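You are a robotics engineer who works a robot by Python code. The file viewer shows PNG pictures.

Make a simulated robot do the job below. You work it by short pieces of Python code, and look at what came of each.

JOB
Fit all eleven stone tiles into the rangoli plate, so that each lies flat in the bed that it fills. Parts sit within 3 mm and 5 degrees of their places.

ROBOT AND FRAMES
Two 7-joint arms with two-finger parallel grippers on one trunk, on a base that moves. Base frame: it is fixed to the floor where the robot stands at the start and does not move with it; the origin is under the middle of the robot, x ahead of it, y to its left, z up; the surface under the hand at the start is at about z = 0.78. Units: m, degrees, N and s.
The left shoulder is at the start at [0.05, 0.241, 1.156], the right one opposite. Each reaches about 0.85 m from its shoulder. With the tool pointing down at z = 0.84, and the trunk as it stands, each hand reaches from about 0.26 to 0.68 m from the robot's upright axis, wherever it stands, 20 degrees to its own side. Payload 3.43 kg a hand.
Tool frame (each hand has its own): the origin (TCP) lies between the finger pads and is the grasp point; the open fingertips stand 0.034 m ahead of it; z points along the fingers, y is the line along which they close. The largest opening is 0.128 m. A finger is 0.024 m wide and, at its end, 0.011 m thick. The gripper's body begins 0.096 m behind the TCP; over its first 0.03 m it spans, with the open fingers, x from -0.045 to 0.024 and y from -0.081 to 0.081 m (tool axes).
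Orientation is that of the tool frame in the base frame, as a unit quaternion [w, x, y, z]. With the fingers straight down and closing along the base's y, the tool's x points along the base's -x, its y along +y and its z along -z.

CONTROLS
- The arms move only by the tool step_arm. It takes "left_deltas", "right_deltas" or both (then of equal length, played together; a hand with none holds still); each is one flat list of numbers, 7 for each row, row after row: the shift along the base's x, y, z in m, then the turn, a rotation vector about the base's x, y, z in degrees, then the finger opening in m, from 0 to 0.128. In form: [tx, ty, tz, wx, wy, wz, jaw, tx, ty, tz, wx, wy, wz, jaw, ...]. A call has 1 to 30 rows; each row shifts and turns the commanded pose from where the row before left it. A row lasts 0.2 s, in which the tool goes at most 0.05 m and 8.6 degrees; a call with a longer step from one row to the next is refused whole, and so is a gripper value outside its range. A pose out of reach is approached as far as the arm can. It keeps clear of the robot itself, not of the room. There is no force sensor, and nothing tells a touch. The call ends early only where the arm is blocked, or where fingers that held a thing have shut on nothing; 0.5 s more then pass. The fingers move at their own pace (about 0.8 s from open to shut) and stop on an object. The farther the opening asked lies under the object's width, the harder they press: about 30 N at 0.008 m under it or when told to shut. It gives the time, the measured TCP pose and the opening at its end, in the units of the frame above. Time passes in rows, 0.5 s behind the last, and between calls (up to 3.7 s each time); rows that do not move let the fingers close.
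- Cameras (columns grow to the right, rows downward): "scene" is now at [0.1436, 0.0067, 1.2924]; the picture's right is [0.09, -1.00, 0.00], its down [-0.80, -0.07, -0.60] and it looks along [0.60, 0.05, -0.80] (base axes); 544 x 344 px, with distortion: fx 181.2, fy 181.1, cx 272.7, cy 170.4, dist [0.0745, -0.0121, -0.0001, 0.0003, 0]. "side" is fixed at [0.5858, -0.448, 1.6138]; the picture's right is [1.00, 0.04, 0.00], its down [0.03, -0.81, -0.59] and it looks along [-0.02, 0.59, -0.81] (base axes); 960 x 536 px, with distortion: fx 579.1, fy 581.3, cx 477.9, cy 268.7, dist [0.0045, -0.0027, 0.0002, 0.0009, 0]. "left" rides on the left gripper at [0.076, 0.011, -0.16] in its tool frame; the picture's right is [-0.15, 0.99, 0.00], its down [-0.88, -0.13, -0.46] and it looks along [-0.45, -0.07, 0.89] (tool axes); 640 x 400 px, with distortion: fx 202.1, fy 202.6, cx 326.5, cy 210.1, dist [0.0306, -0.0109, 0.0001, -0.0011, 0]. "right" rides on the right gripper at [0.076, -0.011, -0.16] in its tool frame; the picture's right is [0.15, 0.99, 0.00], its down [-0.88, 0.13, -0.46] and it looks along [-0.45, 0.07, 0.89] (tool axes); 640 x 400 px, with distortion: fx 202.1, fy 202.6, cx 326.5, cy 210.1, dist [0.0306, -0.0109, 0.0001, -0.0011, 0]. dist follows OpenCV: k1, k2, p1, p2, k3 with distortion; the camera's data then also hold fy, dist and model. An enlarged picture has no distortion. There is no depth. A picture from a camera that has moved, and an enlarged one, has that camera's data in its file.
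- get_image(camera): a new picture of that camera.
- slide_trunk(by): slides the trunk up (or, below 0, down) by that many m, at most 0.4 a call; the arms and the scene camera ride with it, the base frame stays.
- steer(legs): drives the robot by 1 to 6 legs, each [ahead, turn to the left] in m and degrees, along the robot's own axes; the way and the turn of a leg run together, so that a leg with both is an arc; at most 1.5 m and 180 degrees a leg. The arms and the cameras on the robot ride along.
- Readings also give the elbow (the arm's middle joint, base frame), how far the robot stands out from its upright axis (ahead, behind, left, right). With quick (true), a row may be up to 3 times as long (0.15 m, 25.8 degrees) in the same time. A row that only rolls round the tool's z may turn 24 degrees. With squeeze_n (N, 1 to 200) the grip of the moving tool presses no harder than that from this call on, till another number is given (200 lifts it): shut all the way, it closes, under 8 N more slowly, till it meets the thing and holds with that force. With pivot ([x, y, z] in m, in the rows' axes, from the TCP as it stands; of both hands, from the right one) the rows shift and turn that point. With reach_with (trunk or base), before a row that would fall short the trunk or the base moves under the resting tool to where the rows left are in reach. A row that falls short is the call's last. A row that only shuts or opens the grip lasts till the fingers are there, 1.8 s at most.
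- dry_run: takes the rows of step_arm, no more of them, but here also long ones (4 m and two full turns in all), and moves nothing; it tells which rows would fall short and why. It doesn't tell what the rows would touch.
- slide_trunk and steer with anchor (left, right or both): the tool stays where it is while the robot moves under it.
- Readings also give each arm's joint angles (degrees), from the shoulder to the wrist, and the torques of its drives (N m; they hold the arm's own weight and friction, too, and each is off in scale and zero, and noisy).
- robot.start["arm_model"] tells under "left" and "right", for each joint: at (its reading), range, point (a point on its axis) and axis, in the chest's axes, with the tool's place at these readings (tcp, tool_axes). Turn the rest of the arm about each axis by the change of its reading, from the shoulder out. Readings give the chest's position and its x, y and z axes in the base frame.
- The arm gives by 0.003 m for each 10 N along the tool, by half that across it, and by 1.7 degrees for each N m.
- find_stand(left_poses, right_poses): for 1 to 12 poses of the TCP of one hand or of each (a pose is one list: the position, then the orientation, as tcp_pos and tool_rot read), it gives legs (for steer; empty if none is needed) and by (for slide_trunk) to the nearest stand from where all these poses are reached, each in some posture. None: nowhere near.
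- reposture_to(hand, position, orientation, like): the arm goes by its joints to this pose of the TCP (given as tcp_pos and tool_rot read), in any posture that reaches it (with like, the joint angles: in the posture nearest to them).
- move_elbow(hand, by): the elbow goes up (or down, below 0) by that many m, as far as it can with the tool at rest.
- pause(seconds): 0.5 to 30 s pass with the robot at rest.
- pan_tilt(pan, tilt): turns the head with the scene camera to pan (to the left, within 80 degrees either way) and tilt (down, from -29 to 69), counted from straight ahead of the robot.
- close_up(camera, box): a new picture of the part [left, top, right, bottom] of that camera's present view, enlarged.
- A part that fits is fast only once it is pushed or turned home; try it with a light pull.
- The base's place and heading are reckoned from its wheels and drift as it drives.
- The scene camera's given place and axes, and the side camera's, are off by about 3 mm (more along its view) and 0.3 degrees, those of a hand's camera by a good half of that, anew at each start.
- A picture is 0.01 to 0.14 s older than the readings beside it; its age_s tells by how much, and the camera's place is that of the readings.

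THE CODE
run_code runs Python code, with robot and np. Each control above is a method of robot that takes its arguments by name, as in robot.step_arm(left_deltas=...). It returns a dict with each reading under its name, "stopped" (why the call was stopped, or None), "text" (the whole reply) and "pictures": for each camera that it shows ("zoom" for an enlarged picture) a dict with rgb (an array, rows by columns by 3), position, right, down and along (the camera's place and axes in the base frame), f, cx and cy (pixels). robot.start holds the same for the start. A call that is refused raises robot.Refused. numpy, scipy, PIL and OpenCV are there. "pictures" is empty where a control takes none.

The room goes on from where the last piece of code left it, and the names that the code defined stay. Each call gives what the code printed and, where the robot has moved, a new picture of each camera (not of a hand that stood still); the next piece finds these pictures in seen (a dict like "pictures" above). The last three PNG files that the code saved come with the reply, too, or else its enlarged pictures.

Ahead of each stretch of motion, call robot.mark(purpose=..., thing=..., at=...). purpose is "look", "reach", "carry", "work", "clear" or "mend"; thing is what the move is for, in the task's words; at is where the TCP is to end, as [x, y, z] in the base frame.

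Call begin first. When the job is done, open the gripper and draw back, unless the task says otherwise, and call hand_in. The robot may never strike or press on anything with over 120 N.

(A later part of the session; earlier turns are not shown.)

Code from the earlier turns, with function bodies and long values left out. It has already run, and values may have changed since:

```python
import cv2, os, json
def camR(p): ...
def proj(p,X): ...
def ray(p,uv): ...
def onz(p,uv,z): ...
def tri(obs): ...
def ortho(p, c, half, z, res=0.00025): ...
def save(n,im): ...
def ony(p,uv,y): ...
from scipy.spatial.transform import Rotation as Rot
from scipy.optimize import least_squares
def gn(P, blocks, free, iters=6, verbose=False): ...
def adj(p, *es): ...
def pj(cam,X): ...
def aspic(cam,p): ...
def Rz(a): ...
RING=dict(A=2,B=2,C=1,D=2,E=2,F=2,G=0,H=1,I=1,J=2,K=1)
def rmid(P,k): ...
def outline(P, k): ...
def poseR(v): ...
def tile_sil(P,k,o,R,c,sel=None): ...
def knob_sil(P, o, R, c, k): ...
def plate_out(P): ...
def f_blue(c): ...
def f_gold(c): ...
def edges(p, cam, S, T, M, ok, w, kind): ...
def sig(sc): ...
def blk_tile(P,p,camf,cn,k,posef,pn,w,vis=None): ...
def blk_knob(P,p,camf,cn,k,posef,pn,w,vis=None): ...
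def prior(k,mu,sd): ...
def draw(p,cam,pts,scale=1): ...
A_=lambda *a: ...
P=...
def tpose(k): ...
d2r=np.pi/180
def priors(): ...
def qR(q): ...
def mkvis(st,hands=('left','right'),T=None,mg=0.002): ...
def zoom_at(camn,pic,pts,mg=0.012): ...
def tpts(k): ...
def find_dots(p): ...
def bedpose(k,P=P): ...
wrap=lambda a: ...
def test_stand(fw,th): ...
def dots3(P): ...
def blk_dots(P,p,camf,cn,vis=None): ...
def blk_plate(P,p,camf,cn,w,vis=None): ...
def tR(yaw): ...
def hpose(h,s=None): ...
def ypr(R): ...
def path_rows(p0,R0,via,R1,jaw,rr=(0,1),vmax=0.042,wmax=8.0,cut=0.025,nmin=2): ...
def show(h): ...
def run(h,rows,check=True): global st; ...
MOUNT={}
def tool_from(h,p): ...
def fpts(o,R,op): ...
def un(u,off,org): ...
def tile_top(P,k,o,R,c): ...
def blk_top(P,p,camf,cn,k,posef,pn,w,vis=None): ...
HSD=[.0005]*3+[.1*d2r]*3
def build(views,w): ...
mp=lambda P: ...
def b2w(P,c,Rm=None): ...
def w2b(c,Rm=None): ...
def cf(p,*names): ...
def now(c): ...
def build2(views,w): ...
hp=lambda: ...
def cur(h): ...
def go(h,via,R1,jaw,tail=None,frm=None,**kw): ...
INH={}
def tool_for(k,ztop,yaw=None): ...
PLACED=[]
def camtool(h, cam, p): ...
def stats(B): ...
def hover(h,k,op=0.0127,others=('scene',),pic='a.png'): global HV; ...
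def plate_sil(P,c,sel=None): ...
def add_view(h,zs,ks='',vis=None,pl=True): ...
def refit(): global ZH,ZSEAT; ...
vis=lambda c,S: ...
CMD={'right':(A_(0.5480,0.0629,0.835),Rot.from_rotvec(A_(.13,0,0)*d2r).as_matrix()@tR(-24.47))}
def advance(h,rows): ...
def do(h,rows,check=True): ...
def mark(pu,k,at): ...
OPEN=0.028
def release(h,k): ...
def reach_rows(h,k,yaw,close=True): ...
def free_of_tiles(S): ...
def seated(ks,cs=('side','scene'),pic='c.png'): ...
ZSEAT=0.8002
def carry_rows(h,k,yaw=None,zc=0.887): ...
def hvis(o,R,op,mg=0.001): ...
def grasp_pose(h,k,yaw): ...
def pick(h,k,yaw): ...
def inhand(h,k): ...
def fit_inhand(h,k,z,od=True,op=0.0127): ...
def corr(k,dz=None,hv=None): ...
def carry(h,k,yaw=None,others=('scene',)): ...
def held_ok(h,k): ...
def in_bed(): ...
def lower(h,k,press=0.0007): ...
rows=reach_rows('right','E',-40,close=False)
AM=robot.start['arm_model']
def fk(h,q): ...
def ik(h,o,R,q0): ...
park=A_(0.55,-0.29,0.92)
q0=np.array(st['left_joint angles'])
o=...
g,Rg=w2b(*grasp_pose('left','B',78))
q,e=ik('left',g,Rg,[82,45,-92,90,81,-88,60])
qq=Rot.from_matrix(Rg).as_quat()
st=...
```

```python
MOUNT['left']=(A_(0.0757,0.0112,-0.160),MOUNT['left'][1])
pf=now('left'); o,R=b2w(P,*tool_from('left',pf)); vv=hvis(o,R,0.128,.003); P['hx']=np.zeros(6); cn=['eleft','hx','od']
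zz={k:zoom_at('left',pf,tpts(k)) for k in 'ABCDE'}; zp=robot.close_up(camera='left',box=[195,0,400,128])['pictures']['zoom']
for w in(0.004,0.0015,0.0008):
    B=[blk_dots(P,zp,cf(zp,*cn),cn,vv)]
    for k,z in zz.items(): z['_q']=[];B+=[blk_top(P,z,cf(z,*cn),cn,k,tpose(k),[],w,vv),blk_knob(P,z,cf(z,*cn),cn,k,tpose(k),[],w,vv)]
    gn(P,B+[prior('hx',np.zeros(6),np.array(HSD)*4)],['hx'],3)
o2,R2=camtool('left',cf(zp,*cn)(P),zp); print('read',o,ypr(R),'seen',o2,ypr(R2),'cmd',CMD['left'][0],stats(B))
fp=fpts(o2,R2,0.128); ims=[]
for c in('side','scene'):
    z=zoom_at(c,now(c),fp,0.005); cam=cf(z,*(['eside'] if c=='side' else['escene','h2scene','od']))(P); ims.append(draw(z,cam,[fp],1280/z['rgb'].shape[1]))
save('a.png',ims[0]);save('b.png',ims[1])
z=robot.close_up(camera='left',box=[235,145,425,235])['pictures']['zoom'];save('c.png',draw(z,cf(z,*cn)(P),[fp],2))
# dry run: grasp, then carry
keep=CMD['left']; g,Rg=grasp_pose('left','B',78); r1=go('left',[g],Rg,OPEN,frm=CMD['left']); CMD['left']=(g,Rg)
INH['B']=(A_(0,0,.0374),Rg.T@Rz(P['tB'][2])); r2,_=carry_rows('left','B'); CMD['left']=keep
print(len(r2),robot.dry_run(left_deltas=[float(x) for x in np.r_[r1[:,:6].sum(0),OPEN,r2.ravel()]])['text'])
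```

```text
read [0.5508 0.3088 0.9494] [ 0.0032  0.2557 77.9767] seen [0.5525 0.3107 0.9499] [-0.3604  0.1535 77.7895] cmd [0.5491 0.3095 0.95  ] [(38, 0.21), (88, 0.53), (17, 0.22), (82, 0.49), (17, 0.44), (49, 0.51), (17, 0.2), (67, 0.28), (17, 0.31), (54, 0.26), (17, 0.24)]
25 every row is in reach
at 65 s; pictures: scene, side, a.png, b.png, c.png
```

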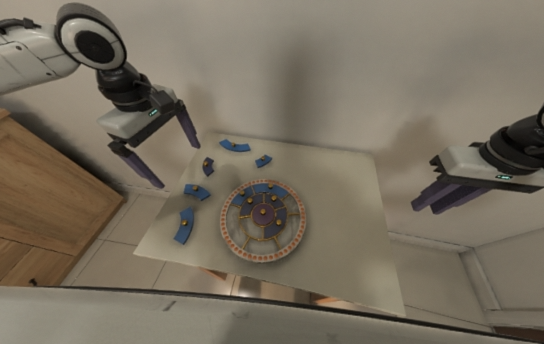

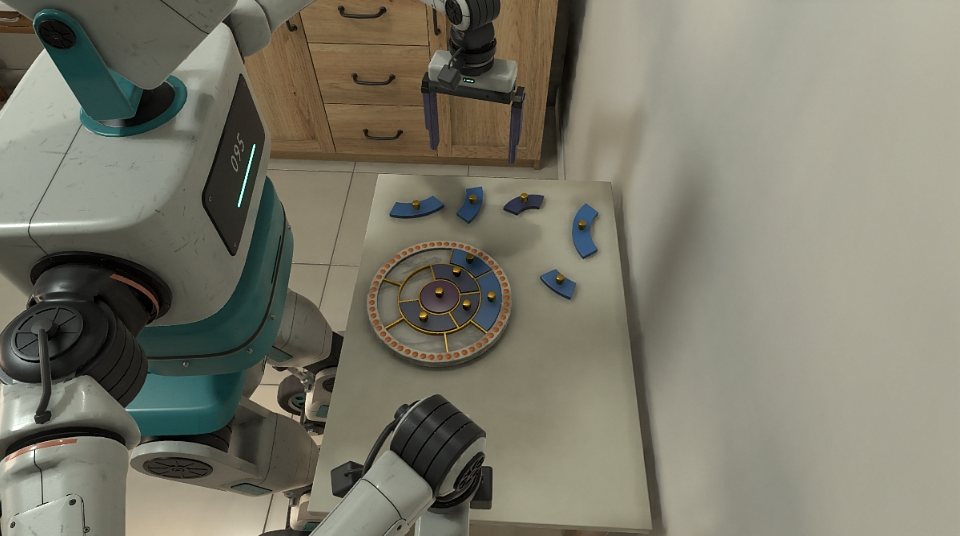

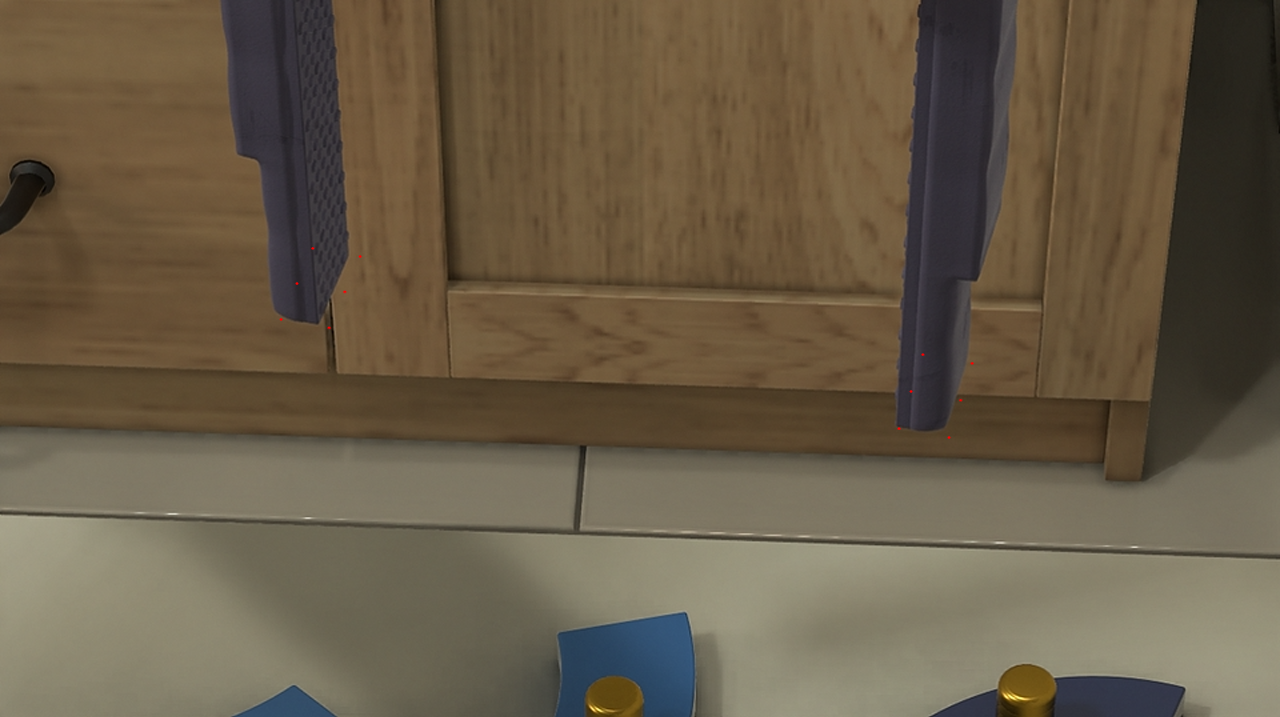

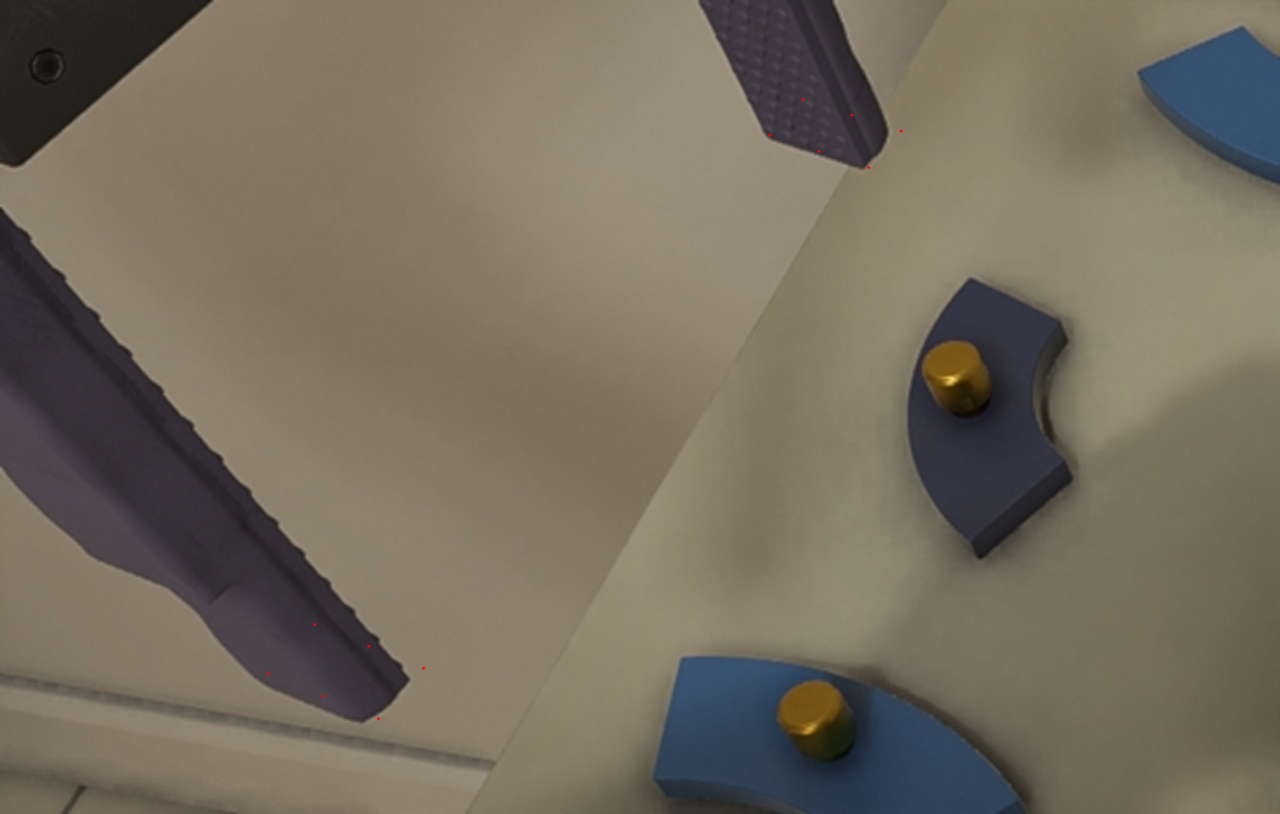

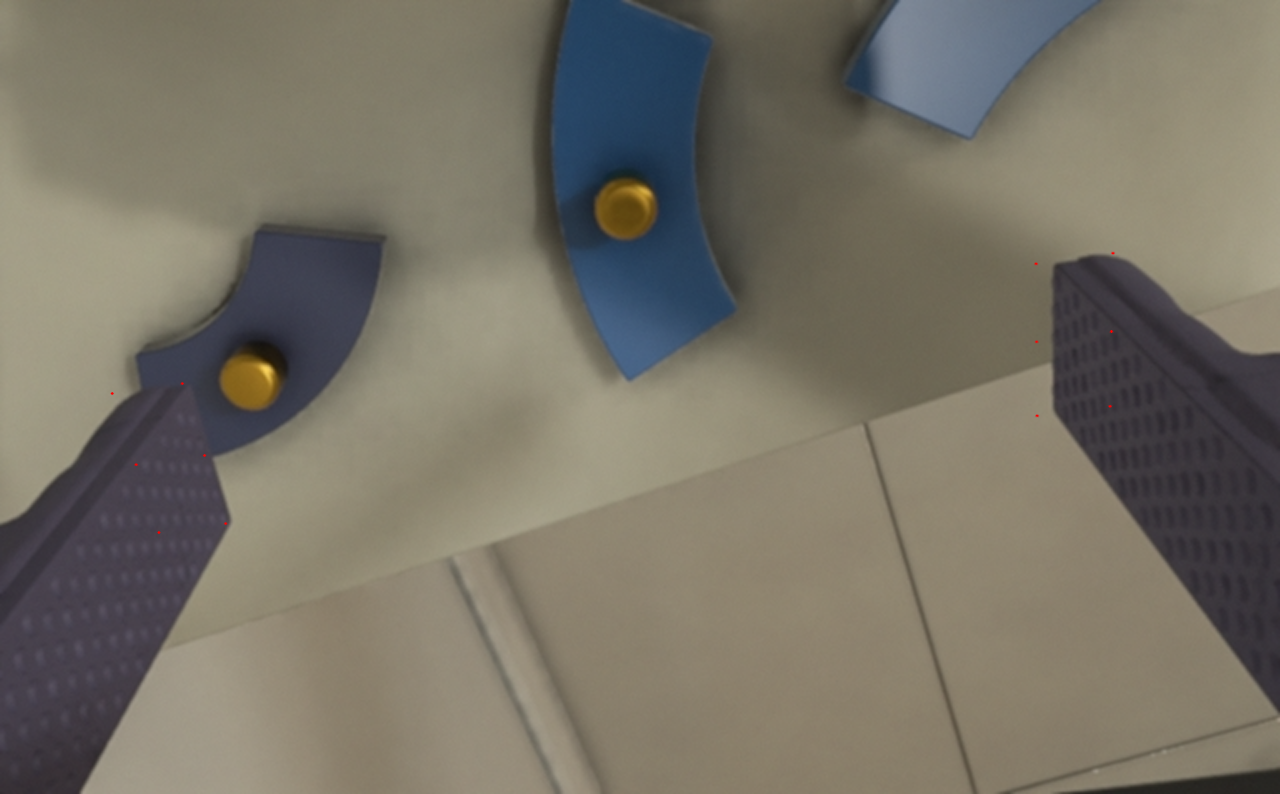

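```python
MOUNT['left']=(A_(0.0757,0.0095,-0.160),MOUNT['left'][1])
CMD['left']=(A_(0.5504,0.3108,0.9499),CMD['left'][1])
rows=go('left',[g],Rg,OPEN,frm=CMD['left'],vmax=0.035)
st=robot.step_arm(left_deltas=[float(x) for x in rows.ravel()]); show('left'); CMD['left']=advance('left',rows); assert not st['stopped']
do('left',[[0,0,0,0,0,0,0.]],False); inhand('left','B'); held_ok('left','B')
```

```text
left t 67.1 [0.5446 0.3098 0.8261] [ 0.09  0.07 78.14] open 0.0273 q [74.3, 57.6, -88.7, 110.2, 77.9, -81.9, 126.4] chest [0.1532, 0.0065, 1.1583] stopped None
left t 68.1 [0.5446 0.311  0.8262] [ 0.09  0.07 78.14] open 0.0129 q [74.4, 57.6, -88.6, 110.2, 77.9, -82.0, 126.4] chest [0.1532, 0.0065, 1.1583] stopped None
   read-cmd [-1.7 -0.6  0.8] [0.09 0.07 0.  ]
moved by grasp [-1.061  -0.7875 -0.1483] yaw free -0.02 used -0.01 in hand [ 0.5556  0.1705 37.6805] tool [0.5484 0.3091 0.8256] [ 0.2   0.1  77.99] [(38, 1.23), (9, 0.35)]
at 68 s; pictures: scene, left, side, c.png
```

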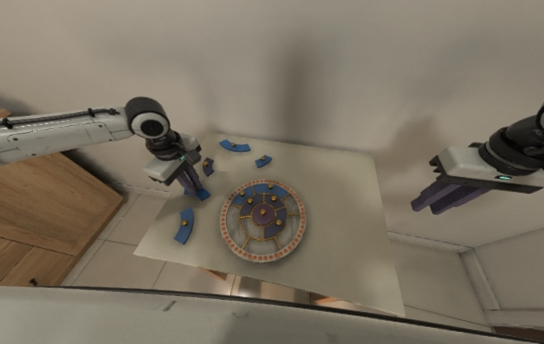

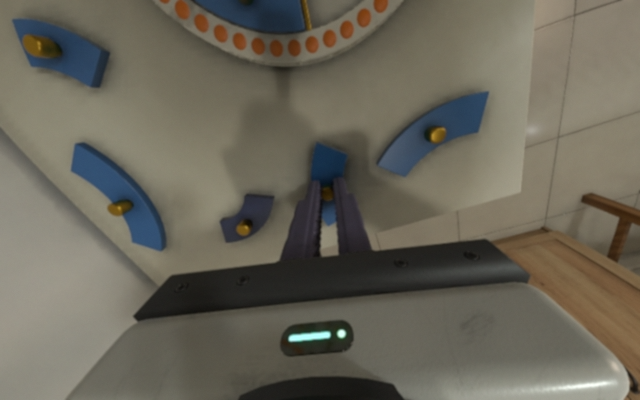

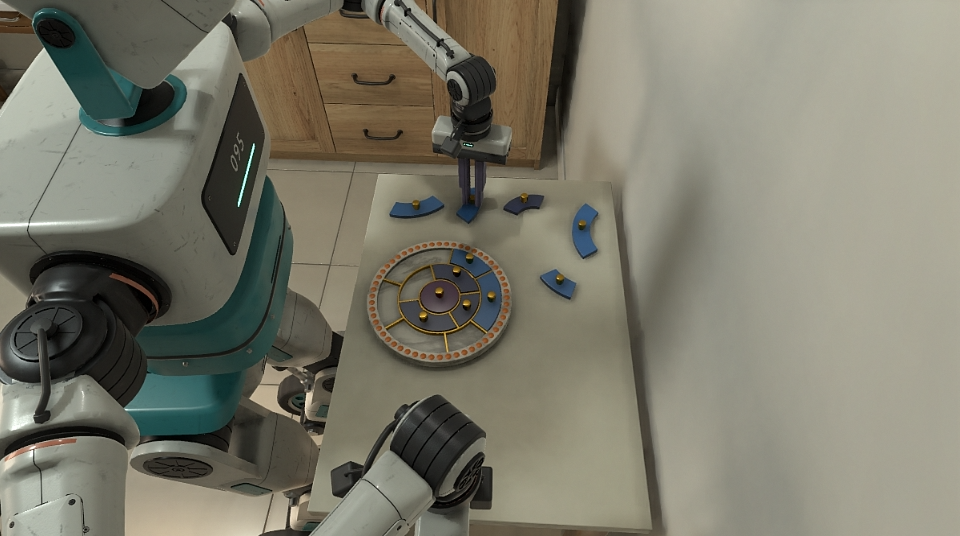

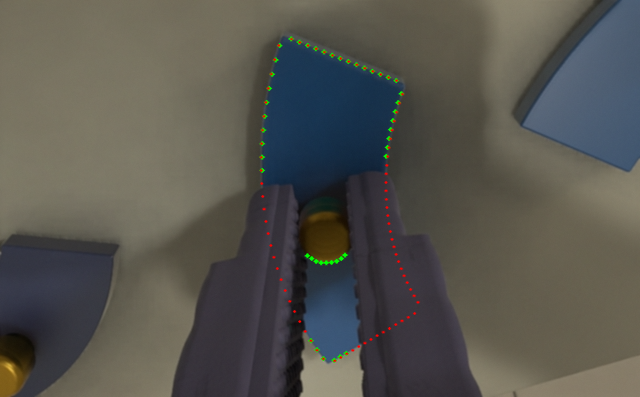

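```python
def localize(h,ks,op):
    pf=now(h); o,R=b2w(P,*tool_from(h,pf)); vv=hvis(o,R,op,.003); P['hx']=np.zeros(6); cn=['e'+h,'hx','od']
    def inview(X):
        u=proj(pf,X); return (u[:,0]>8)&(u[:,0]<632)&(u[:,1]>8)&(u[:,1]<245)&(((X-pf['position'])@pf['along'])/np.linalg.norm(X-pf['position'],axis=1)>0.5)
    zz={k:zoom_at(h,pf,tpts(k)) for k in ks if inview(tpts(k)).mean()>0.7}
    D=dots3(P); D=D[inview(D)]; zp=zoom_at(h,pf,D) if len(D)>4 else None
    if not zz and zp is None: return None
    for w in(0.004,0.0015,0.0008):
        B=[blk_dots(P,zp,cf(zp,*cn),cn,vv)] if zp is not None else []
        for k,z in zz.items(): z['_q']=[];B+=[blk_top(P,z,cf(z,*cn),cn,k,tpose(k),[],w,vv),blk_knob(P,z,cf(z,*cn),cn,k,tpose(k),[],w,vv)]
        gn(P,B+[prior('hx',np.zeros(6),np.array(HSD)*3)],['hx'],3)
    z=zp if zp is not None else list(zz.values())[0]
    o2,R2=camtool(h,cf(z,*cn)(P),z); print('located: seen-cmd',((o2-CMD[h][0])*1000).round(2),ypr(R2).round(2),stats(B)); return o2,R2
def inhand(h,k):
    L=localize(h,[j for j in RING if j!=k and j not in PLACED],st[h+'_opening'])
    z=zoom_at(h,now(h),tpts(k),0.008); o,R=b2w(P,*tool_from(h,z))
    if L is None: L=(CMD[h][0]*.7+o*.3,R)
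    ob,Rb=w2b(*L); Rc=MOUNT[h][1]@Rb.T
    z.update(position=ob+Rb@MOUNT[h][0],right=Rc[0],down=Rc[1],along=Rc[2])
    save('c.png',fit_inhand(h,k,z,op=st[h+'_opening']))
inhand('left','B'); held_ok('left','B'); os.remove('c.png')
ZH=ZSEAT+0.0105
hv=carry('left','B',others=('side','scene'))
```

```text
located: seen-cmd [-0.19  0.27  0.89] [ 0.2   0.02 77.96] [(24, 0.2), (87, 0.34), (17, 0.41), (72, 0.34), (17, 0.91), (61, 0.15), (17, 0.08), (54, 0.39), (17, 0.56)]
moved by grasp [-0.4689  0.067  -0.007 ] yaw free -0.17 used -0.03 in hand [ 0.3849  0.1931 38.297 ] tool [0.5489 0.3098 0.8263] [ 0.2   0.02 77.96] [(38, 0.67), (9, 0.55)]
25 rows
left t 73.3 [0.4128 0.0712 0.8495] [ -0.22  -0.27 -79.2 ] open 0.0129 q [79.7, 20.6, -97.0, 128.6, 75.5, -87.6, 24.5] chest [0.1532, 0.0065, 1.1581] stopped None
   read-cmd [-0.  -1.   0.5] [-0.22 -0.26  0.04]
tool read [0.4166 0.0692 0.848 ] [ -0.25  -0.28 -79.34]  seen-read [-2.31  2.21  1.33] [ 0.01 -0.01 -0.08] [(5, 2.2), (8, 0.56), (21, 0.32), (56, 0.13)]
 by grasp: dxy [-0.59  0.84] mm, over seat 10.8 mm, yaw -0.04, tilt [-0.05 -0.19]
 by hand cam: dxy [-0.59  0.85] mm, over seat 10.9 mm, yaw -0.19, tilt [-0.02 -0.19] [(38, 0.31), (10, 0.41)]
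 by side : dxy [-0.72  0.96] mm, over seat 10.8 mm, yaw 0.25, tilt [-0.05 -0.19] [(55, 0.57), (20, 0.29), (17, 0.25)]
 by scene : dxy [-0.59  0.84] mm, over seat 10.8 mm, yaw -0.04, tilt [-0.05 -0.19] [(3, 0.09), (28, 0.1)]
 seen-cmd [-0.79  1.    0.29]
at 73 s; pictures: scene, left, side
```

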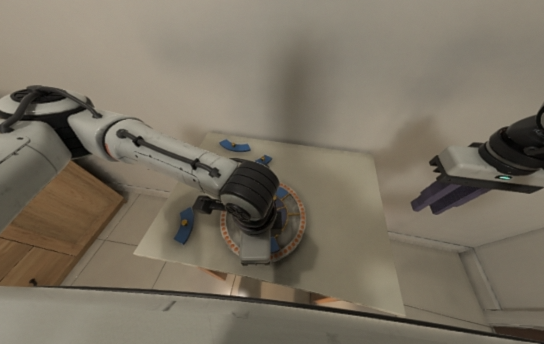

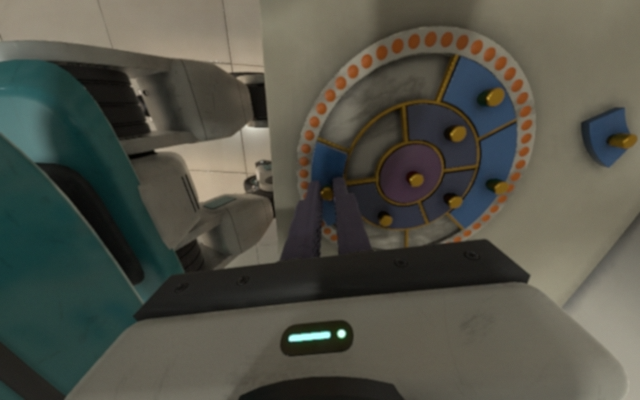

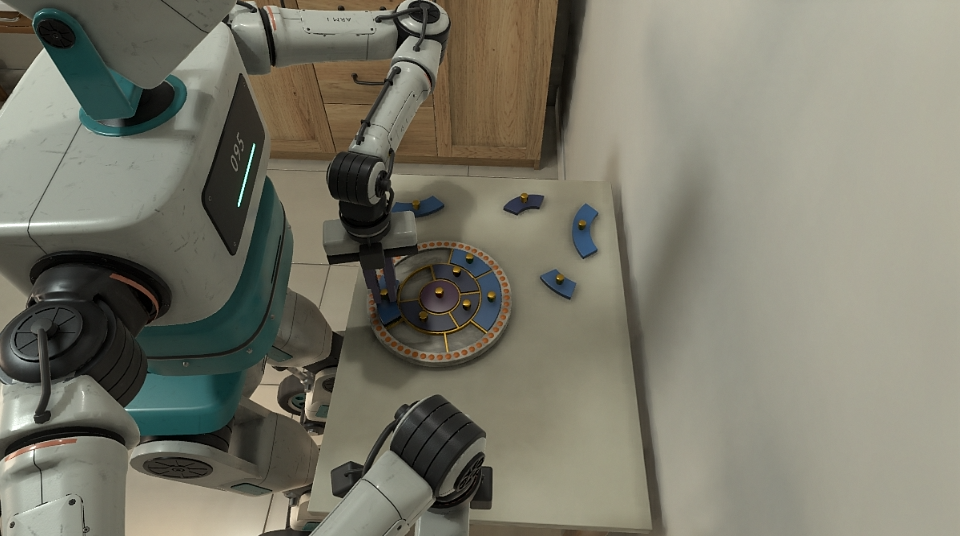

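```python
BIAS=A_(0,0)
hv=lower('left','B'); in_bed()
```

```text
corr [  0.7188  -0.8687 -11.2025] [0.026  0.1343 0.0427]
left t 74.6 [0.413  0.0693 0.8385] [ -0.22  -0.27 -79.2 ] open 0.0129 q [78.5, 20.4, -98.3, 127.8, 73.7, -86.9, 24.3] chest [0.1532, 0.0065, 1.1582] stopped None
   read-cmd [ 0.3 -3.   0.8] [-0.25 -0.4  -0.  ]
tool read [0.4166 0.068  0.8378] [ -0.2  -0.3 -79.4]  seen-read [-2.19  2.65  0.78] [-0.01  0.01  0.03] [(4, 2.61), (8, 0.59), (15, 0.51), (44, 0.1)]
 by grasp: dxy [-0.41  0.12] mm, over seat 0.1 mm, yaw 0.01, tilt [-0.03 -0.19]
 by hand cam: dxy [-0.32  0.07] mm, over seat 0.1 mm, yaw 0.60, tilt [-0.06 -0.18] [(37, 0.82), (9, 0.33)]
at 75 s; pictures: scene, left, side, b.png
```

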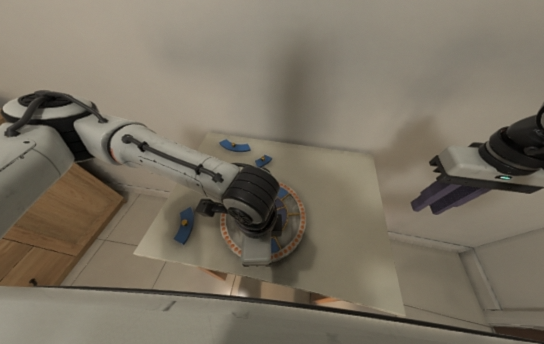

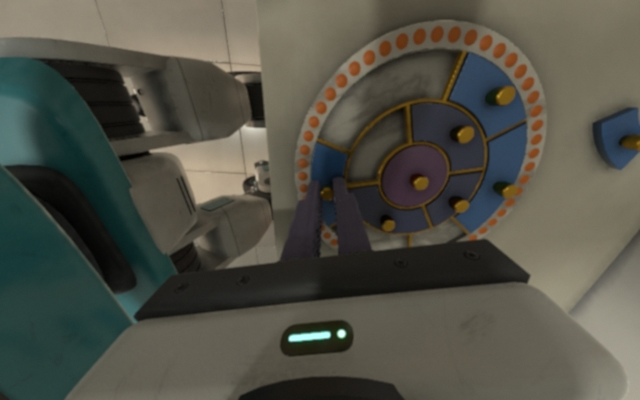

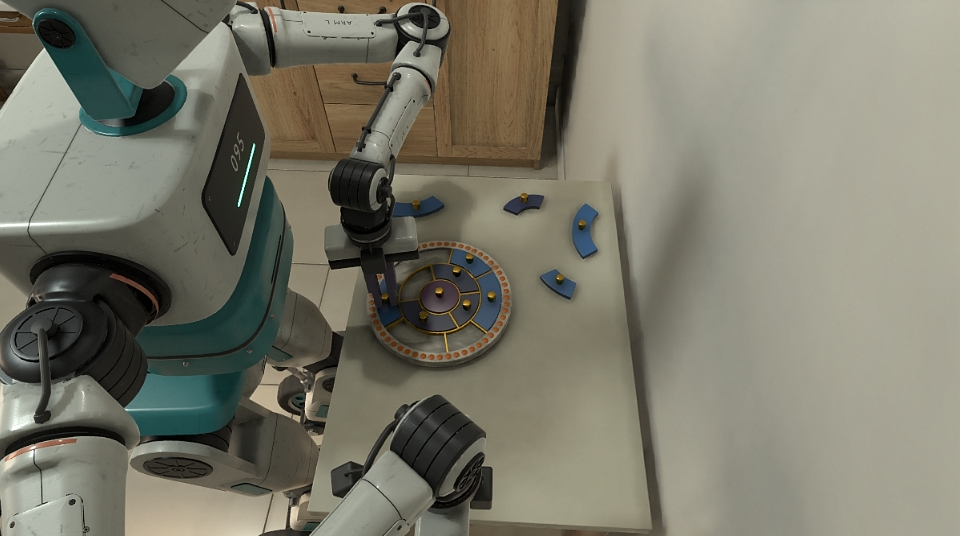

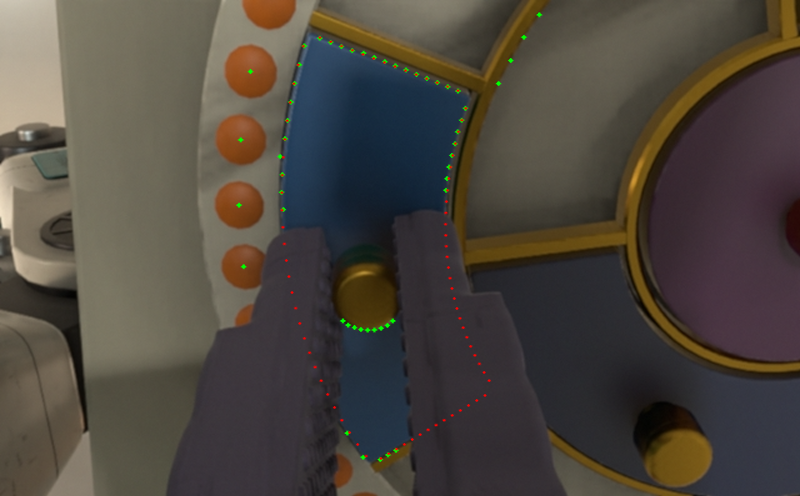

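```python
def precheck(h,k,yaw):
    keep=CMD[h]; r1=reach_rows(h,k,yaw,False); g,Rg=grasp_pose(h,k,yaw); CMD[h]=(g,Rg)
    INH[k]=(A_(0,0,.0374),Rg.T@Rz(P['t'+k][2])); r2,_=carry_rows(h,k); CMD[h]=keep
    r=np.vstack([r1,r2]); r[-1,2]-=0.012
    if len(r)>30:
        if len(r)%2: r=np.vstack([r,np.zeros(7)])
        r=r[::2]+r[1::2]; r[:,6]=OPEN
    tx=robot.dry_run(**{h+'_deltas':[float(x) for x in r.ravel()]})['text']; print(tx); assert 'every row' in tx
precheck('left','A',-50)
release('left','B'); pick('left','A',-50); held_ok('left','A')
r_=seated('B',('side','scene'),None)
hv=carry('left','A',others=('side',))
```

```text
every row is in reach
left t 75.6 [0.4136 0.0707 0.837 ] [ -0.28   0.38 -79.29] open 0.0279 q [78.4, 20.6, -98.3, 127.4, 74.1, -86.7, 23.7] chest [0.1532, 0.0065, 1.1581] stopped None
   read-cmd [ 0.9 -1.6 -0.7] [-0.31  0.25 -0.09]
11 rows
left t 79.5 [0.4399 0.2913 0.8243] [  0.     0.   -49.95] open 0.0132 q [77.1, 67.8, -98.0, 133.0, 72.6, -79.1, 12.1] chest [0.1532, 0.0065, 1.1582] stopped None
   read-cmd [ 0.3 -2.1 -1.1] [ 0.    0.   -0.09]
moved by grasp [ 1.5125 -0.4909 -0.2545] yaw free 0.05 used 0.03 in hand [-0.52    0.4733 37.3245] tool [0.4432 0.2912 0.8251] [  0.07  -0.02 -50.18] [(68, 1.0), (10, 1.2)]
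side plate seen off by [0.07 0.  ] [(32, 1.14), (108, 0.13)]
scene plate seen off by [ 0.13 -0.47] [(30, 0.61), (108, 0.16)]
B dxyz mm [-0.33  0.15  0.41] yaw,tilt [0.22 0.49 0.13] sd z 0.14 tilt [0.2  0.29] [(68, 1.36), (17, 0.76), (82, 0.59), (17, 0.52)]
13 rows
left t 82.4 [0.4684 0.0035 0.8481] [ -0.09   0.24 -86.19] open 0.0132 q [80.9, 8.2, -95.5, 108.8, 79.4, -86.5, 10.1] chest [0.1532, 0.0065, 1.1579] stopped None
   read-cmd [ 0.1 -1.5  0.1] [-0.09  0.24  0.05]
tool read [0.4732 0.0004 0.8482] [ -0.09   0.07 -86.26]  seen-read [-1.86  2.81  0.3 ] [ 0.12 -0.01 -0.05] [(6, 0.51), (4, 1.72), (46, 0.25)]
 by grasp: dxy [0.9  0.08] mm, over seat 11.0 mm, yaw 0.07, tilt [-0.01  0.13]
 by hand cam: dxy [0.45 0.52] mm, over seat 11.3 mm, yaw 0.15, tilt [0.02 0.11] [(52, 0.43), (10, 1.06)]
 by side : dxy [0.52 0.72] mm, over seat 11.0 mm, yaw 0.34, tilt [-0.01  0.13] [(8, 1.2), (36, 0.1), (20, 0.15)]
 seen-cmd [0.95 0.06 0.5 ]
at 82 s; pictures: scene, left, side, c.png, a.png
```

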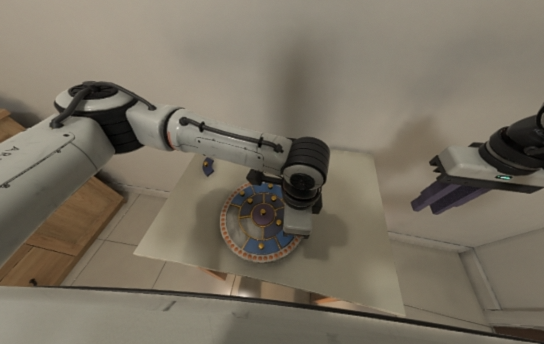

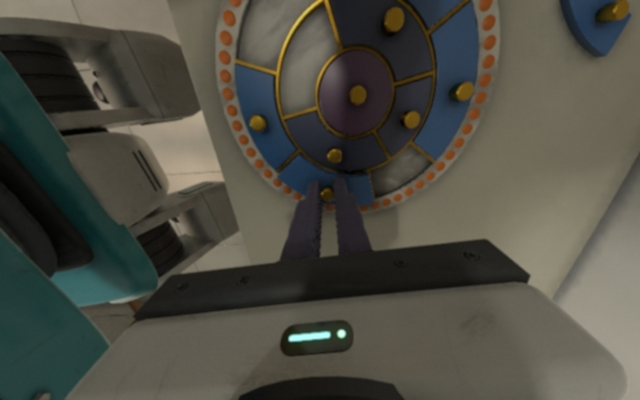

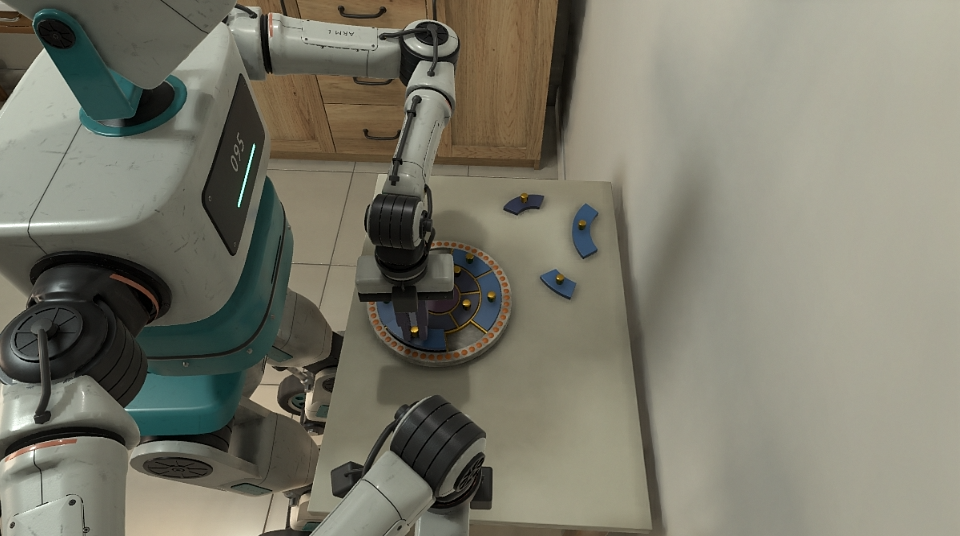

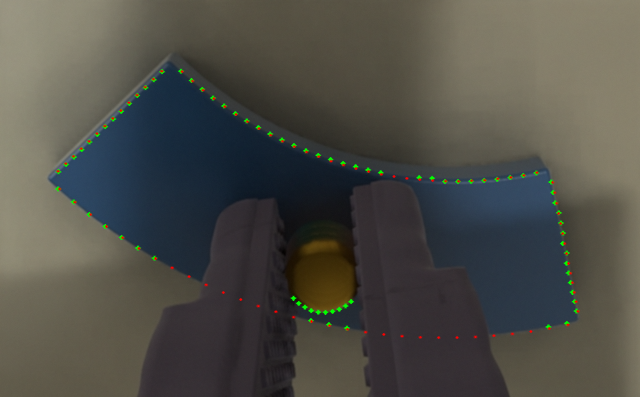

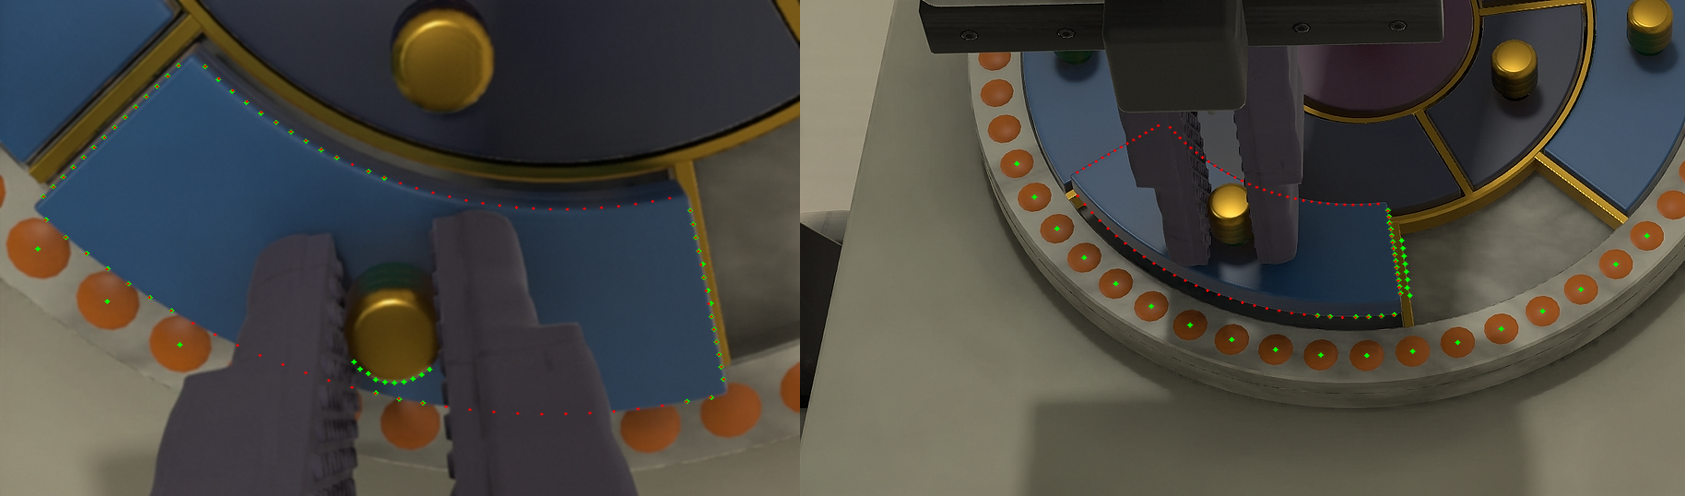

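```python
def adopt(h,k):
    d=HV['m'][:3]-HV['m0'][:3]; d[2]=0; INH[k]=(INH[k][0]+d@HV['R'],INH[k][1]); HV['m0'][:2]=HV['m'][:2]
adopt('left','A'); BIAS=A_(0,-0.0001)
hv=lower('left','A'); in_bed()
```

```text
corr [ -0.5302  -0.6148 -11.3869] [-0.0032 -0.0831 -0.0572]
left t 83.5 [0.4682 0.0023 0.8373] [ -0.01   0.16 -86.19] open 0.0132 q [79.9, 7.9, -96.6, 108.4, 78.0, -85.6, 10.2] chest [0.1531, 0.0066, 1.1579] stopped None
   read-cmd [-0.5 -2.2  0.6] [-0.    0.25  0.11]
tool read [ 0.4733 -0.0007  0.8374] [ -0.07  -0.02 -86.28]  seen-read [-2.79  2.69  1.65] [ 0.08  0.22 -0.02] [(8, 0.64), (2, 1.89), (46, 0.17)]
 by grasp: dxy [-0.42 -0.66] mm, over seat 1.5 mm, yaw 0.09, tilt [-0.03  0.26]
 by hand cam: dxy [-0.62 -0.61] mm, over seat 1.8 mm, yaw 0.54, tilt [0.01 0.22] [(60, 0.81), (6, 1.39)]
at 84 s; pictures: scene, left, side, b.png
```

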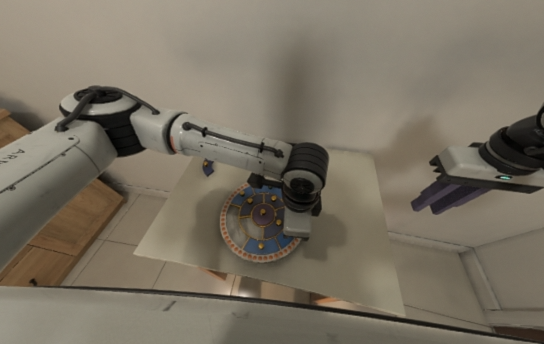

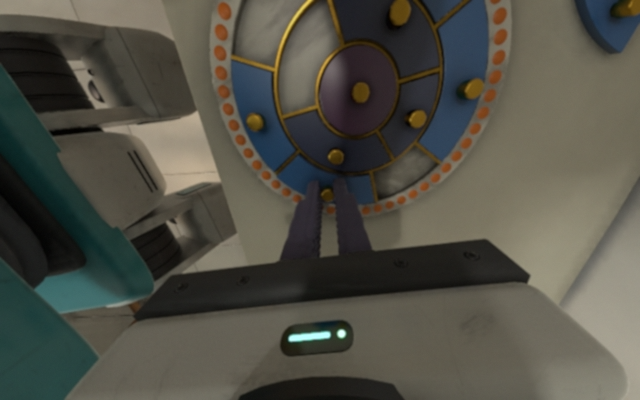

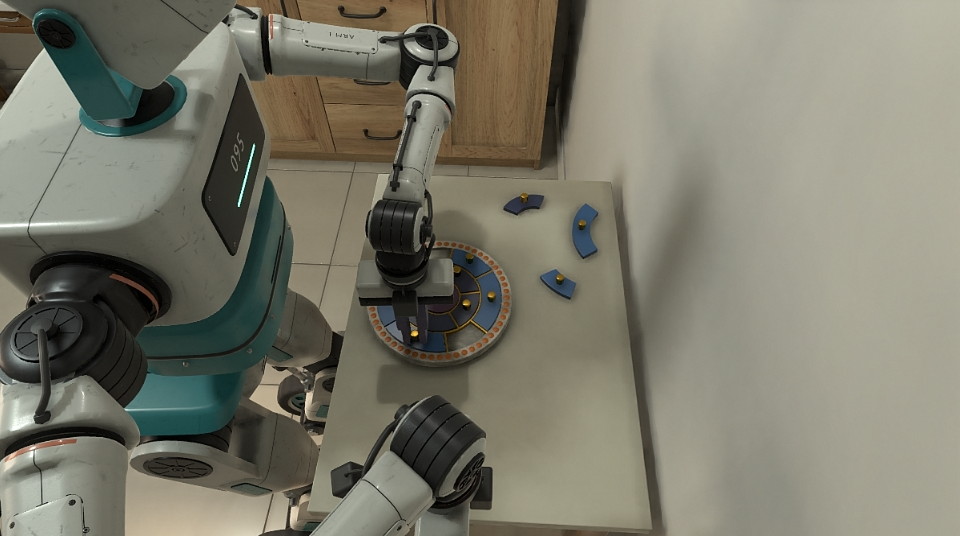

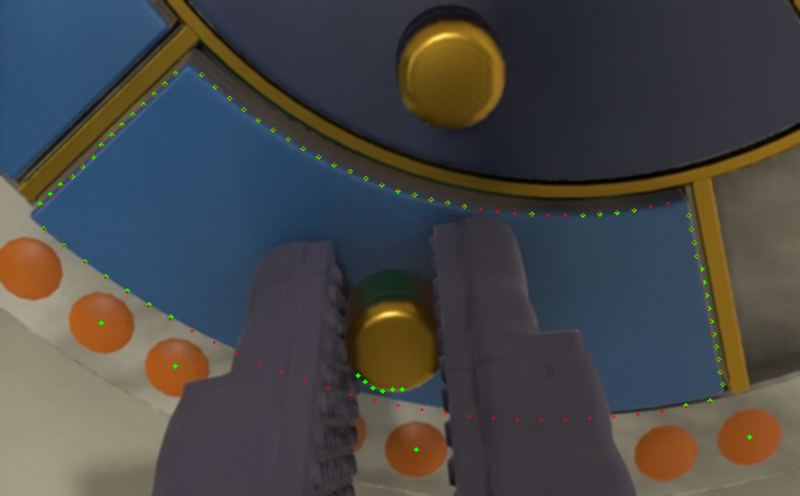

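```python
precheck('left','D',-6)
release('left','A'); pick('left','D',-6); held_ok('left','D')
r_=seated('A',('side','scene'),None)
hv=carry('left','D',others=('side',))
```

```text
every row is in reach
left t 84.3 [0.4682 0.0024 0.8372] [ -0.16  -0.01 -86.03] open 0.0278 q [79.8, 8.0, -96.6, 108.4, 77.9, -85.6, 10.2] chest [0.1532, 0.0065, 1.1579] stopped None
   read-cmd [-0.5 -2.1  0.5] [-0.16  0.08  0.27]
16 rows
left t 88.8 [0.7492 0.2541 0.8259] [-0.24 -0.22 -5.84] open 0.0131 q [79.5, 18.2, -87.8, 46.8, 83.5, -82.1, 18.0] chest [0.1531, 0.0065, 1.1583] stopped None
   read-cmd [-1.4 -0.7  0.5] [-0.24 -0.22  0.02]
located: seen-cmd [-0.64  0.31  0.61] [-0.23 -0.21 -5.86] [(26, 0.19), (61, 0.47), (17, 0.38), (53, 0.26), (17, 0.42)]
moved by grasp [0.1172 0.0896 0.0077] yaw free 0.16 used 0.09 in hand [-0.6254 -0.0017 38.0083] tool [0.7526 0.2526 0.826 ] [-0.23 -0.21 -5.86] [(64, 0.45), (9, 1.47)]
side plate seen off by [ 0.08 -0.  ] [(24, 0.87), (108, 0.13)]
scene plate seen off by [ 0.09 -0.49] [(12, 1.66), (108, 0.16)]
A dxyz mm [-0.51  0.15  0.48] yaw,tilt [ 0.15  0.23 -0.41] sd z 0.12 tilt [0.25 0.18] [(74, 0.94), (17, 0.31), (88, 0.52), (17, 1.45)]
13 rows
left t 91.5 [0.4536 0.1627 0.8483] [  0.21   0.14 -58.67] open 0.0131 q [79.1, 40.3, -94.4, 129.5, 76.4, -86.6, 26.0] chest [0.152, 0.0073, 1.1558] stopped None
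   read-cmd [-0.   0.  -0.4] [0.21 0.14 0.08]
tool read [0.4578 0.1608 0.847 ] [  0.15   0.13 -58.99]  seen-read [-1.96  1.55  2.64] [-0.06 -0.05  0.04] [(24, 0.21), (52, 0.26)]
 by grasp: dxy [-0.28  1.59] mm, over seat 11.5 mm, yaw -0.06, tilt [0.4  0.02]
 by hand cam: dxy [-0.16  1.75] mm, over seat 11.6 mm, yaw -0.20, tilt [0.43 0.05] [(42, 0.31), (10, 1.2)]
 by side : dxy [-0.23  1.87] mm, over seat 11.5 mm, yaw -0.42, tilt [0.42 0.04] [(24, 0.98), (24, 0.07), (46, 0.69)]
 seen-cmd [-0.22  1.53  0.97]
at 92 s; pictures: scene, left, side, c.png, a.png
```

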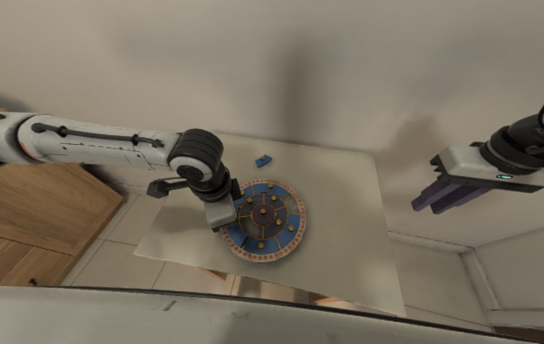

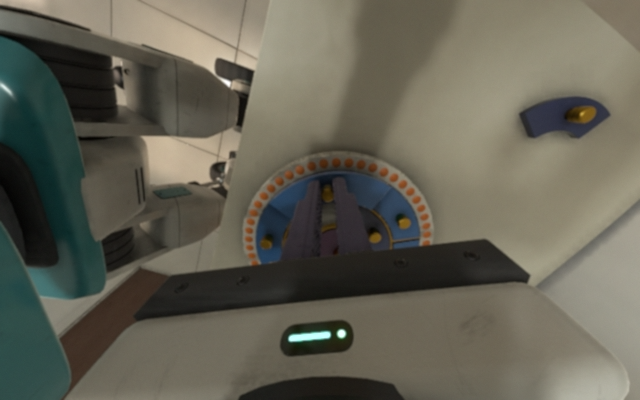

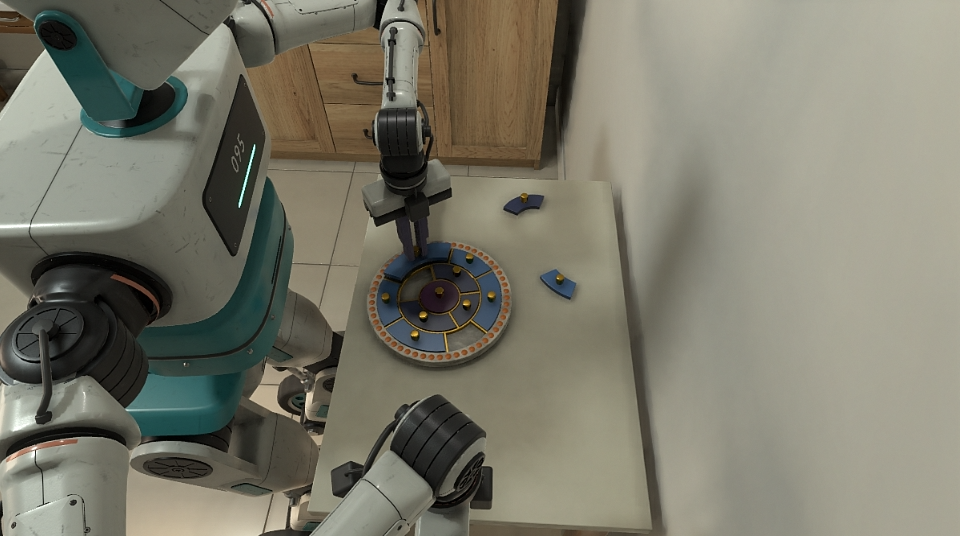

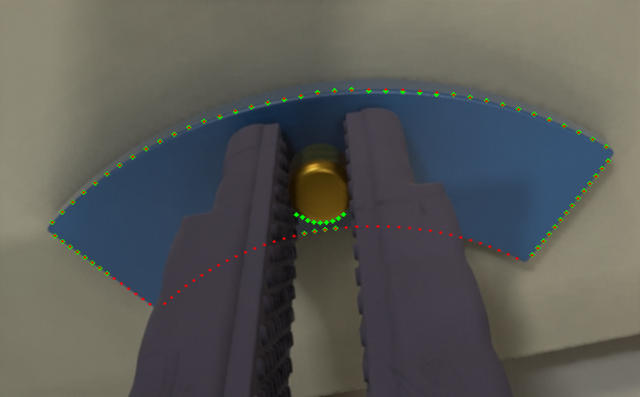

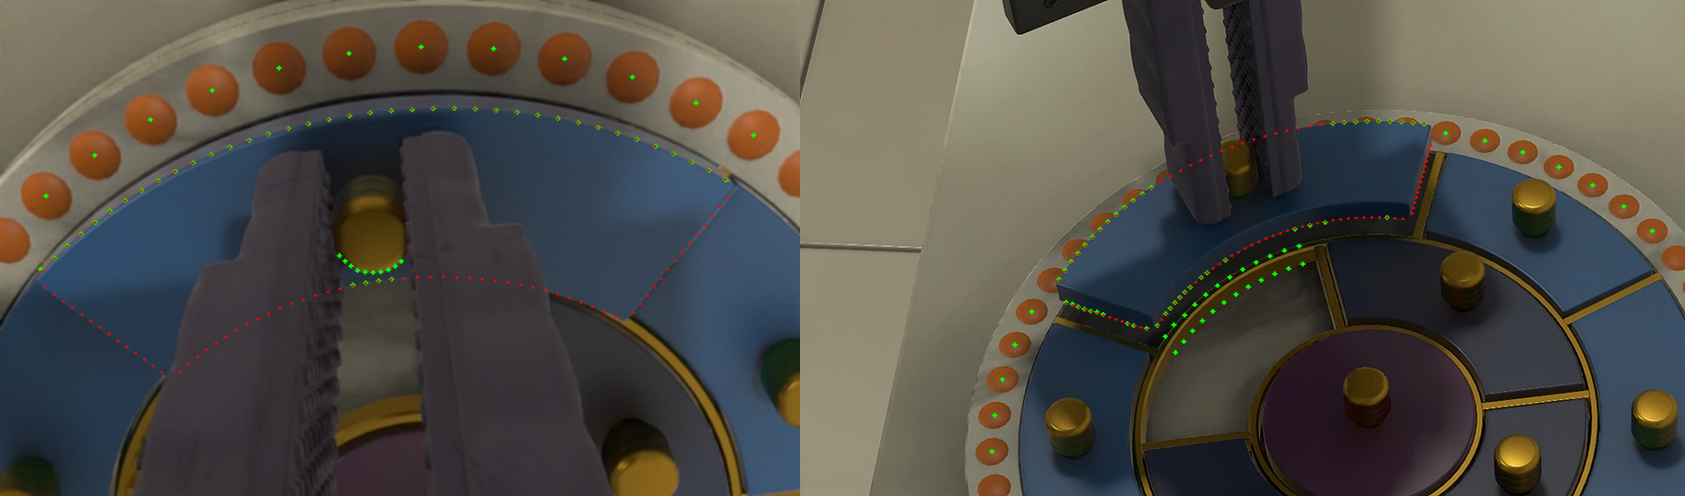

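```python
adopt('left','D'); BIAS=A_(0.0001,0); HV['m0'][3]-=0.12*d2r
hv=lower('left','D'); in_bed()
```

```text
corr [  0.2302  -1.471  -11.5062] [-0.2927 -0.0268  0.1285]
left t 92.9 [0.4515 0.1623 0.8394] [ -0.1    0.06 -58.67] open 0.0132 q [78.9, 40.3, -96.1, 129.1, 75.2, -85.0, 26.0] chest [0.1524, 0.007, 1.1566] stopped None
   read-cmd [-2.1 -0.4  2. ] [ 0.19  0.08 -0.05]
tool read [0.4565 0.1603 0.8382] [ -0.11   0.19 -58.93]  seen-read [-1.38  1.77  2.29] [ 0.02 -0.04  0.04] [(24, 0.23), (48, 0.27)]
 by grasp: dxy [-0.91  1.34] mm, over seat 2.3 mm, yaw 0.00, tilt [0.22 0.09]
 by hand cam: dxy [0.09 1.09] mm, over seat 2.2 mm, yaw -0.72, tilt [0.21 0.08] [(44, 1.06), (3, 1.29)]
Traceback (most recent call last):
  File "code50", line 3, in <module>
    hv=lower('left','D'); in_bed()
                          ~~~~~~^^
  File "code36", line 4, in in_bed
    assert m0[2]-ZSEAT<0.0018 and np.linalg.norm(m[:2]-HV['b'])<0.0014 and np.linalg.norm(m[:2]-m0[:2])<0.0007,'not seated'
           ^^^^^^^^^^^^^^^^^^^^^^^^^^^^^^^^^^^^^^^^^^^^^^^^^^^^^^^^^^^^^^^^^^^^^^^^^^^^^^^^^^^^^^^^^^^^^^^^^^^
AssertionError: not seated
at 93 s; pictures: scene, left, side, b.png
```

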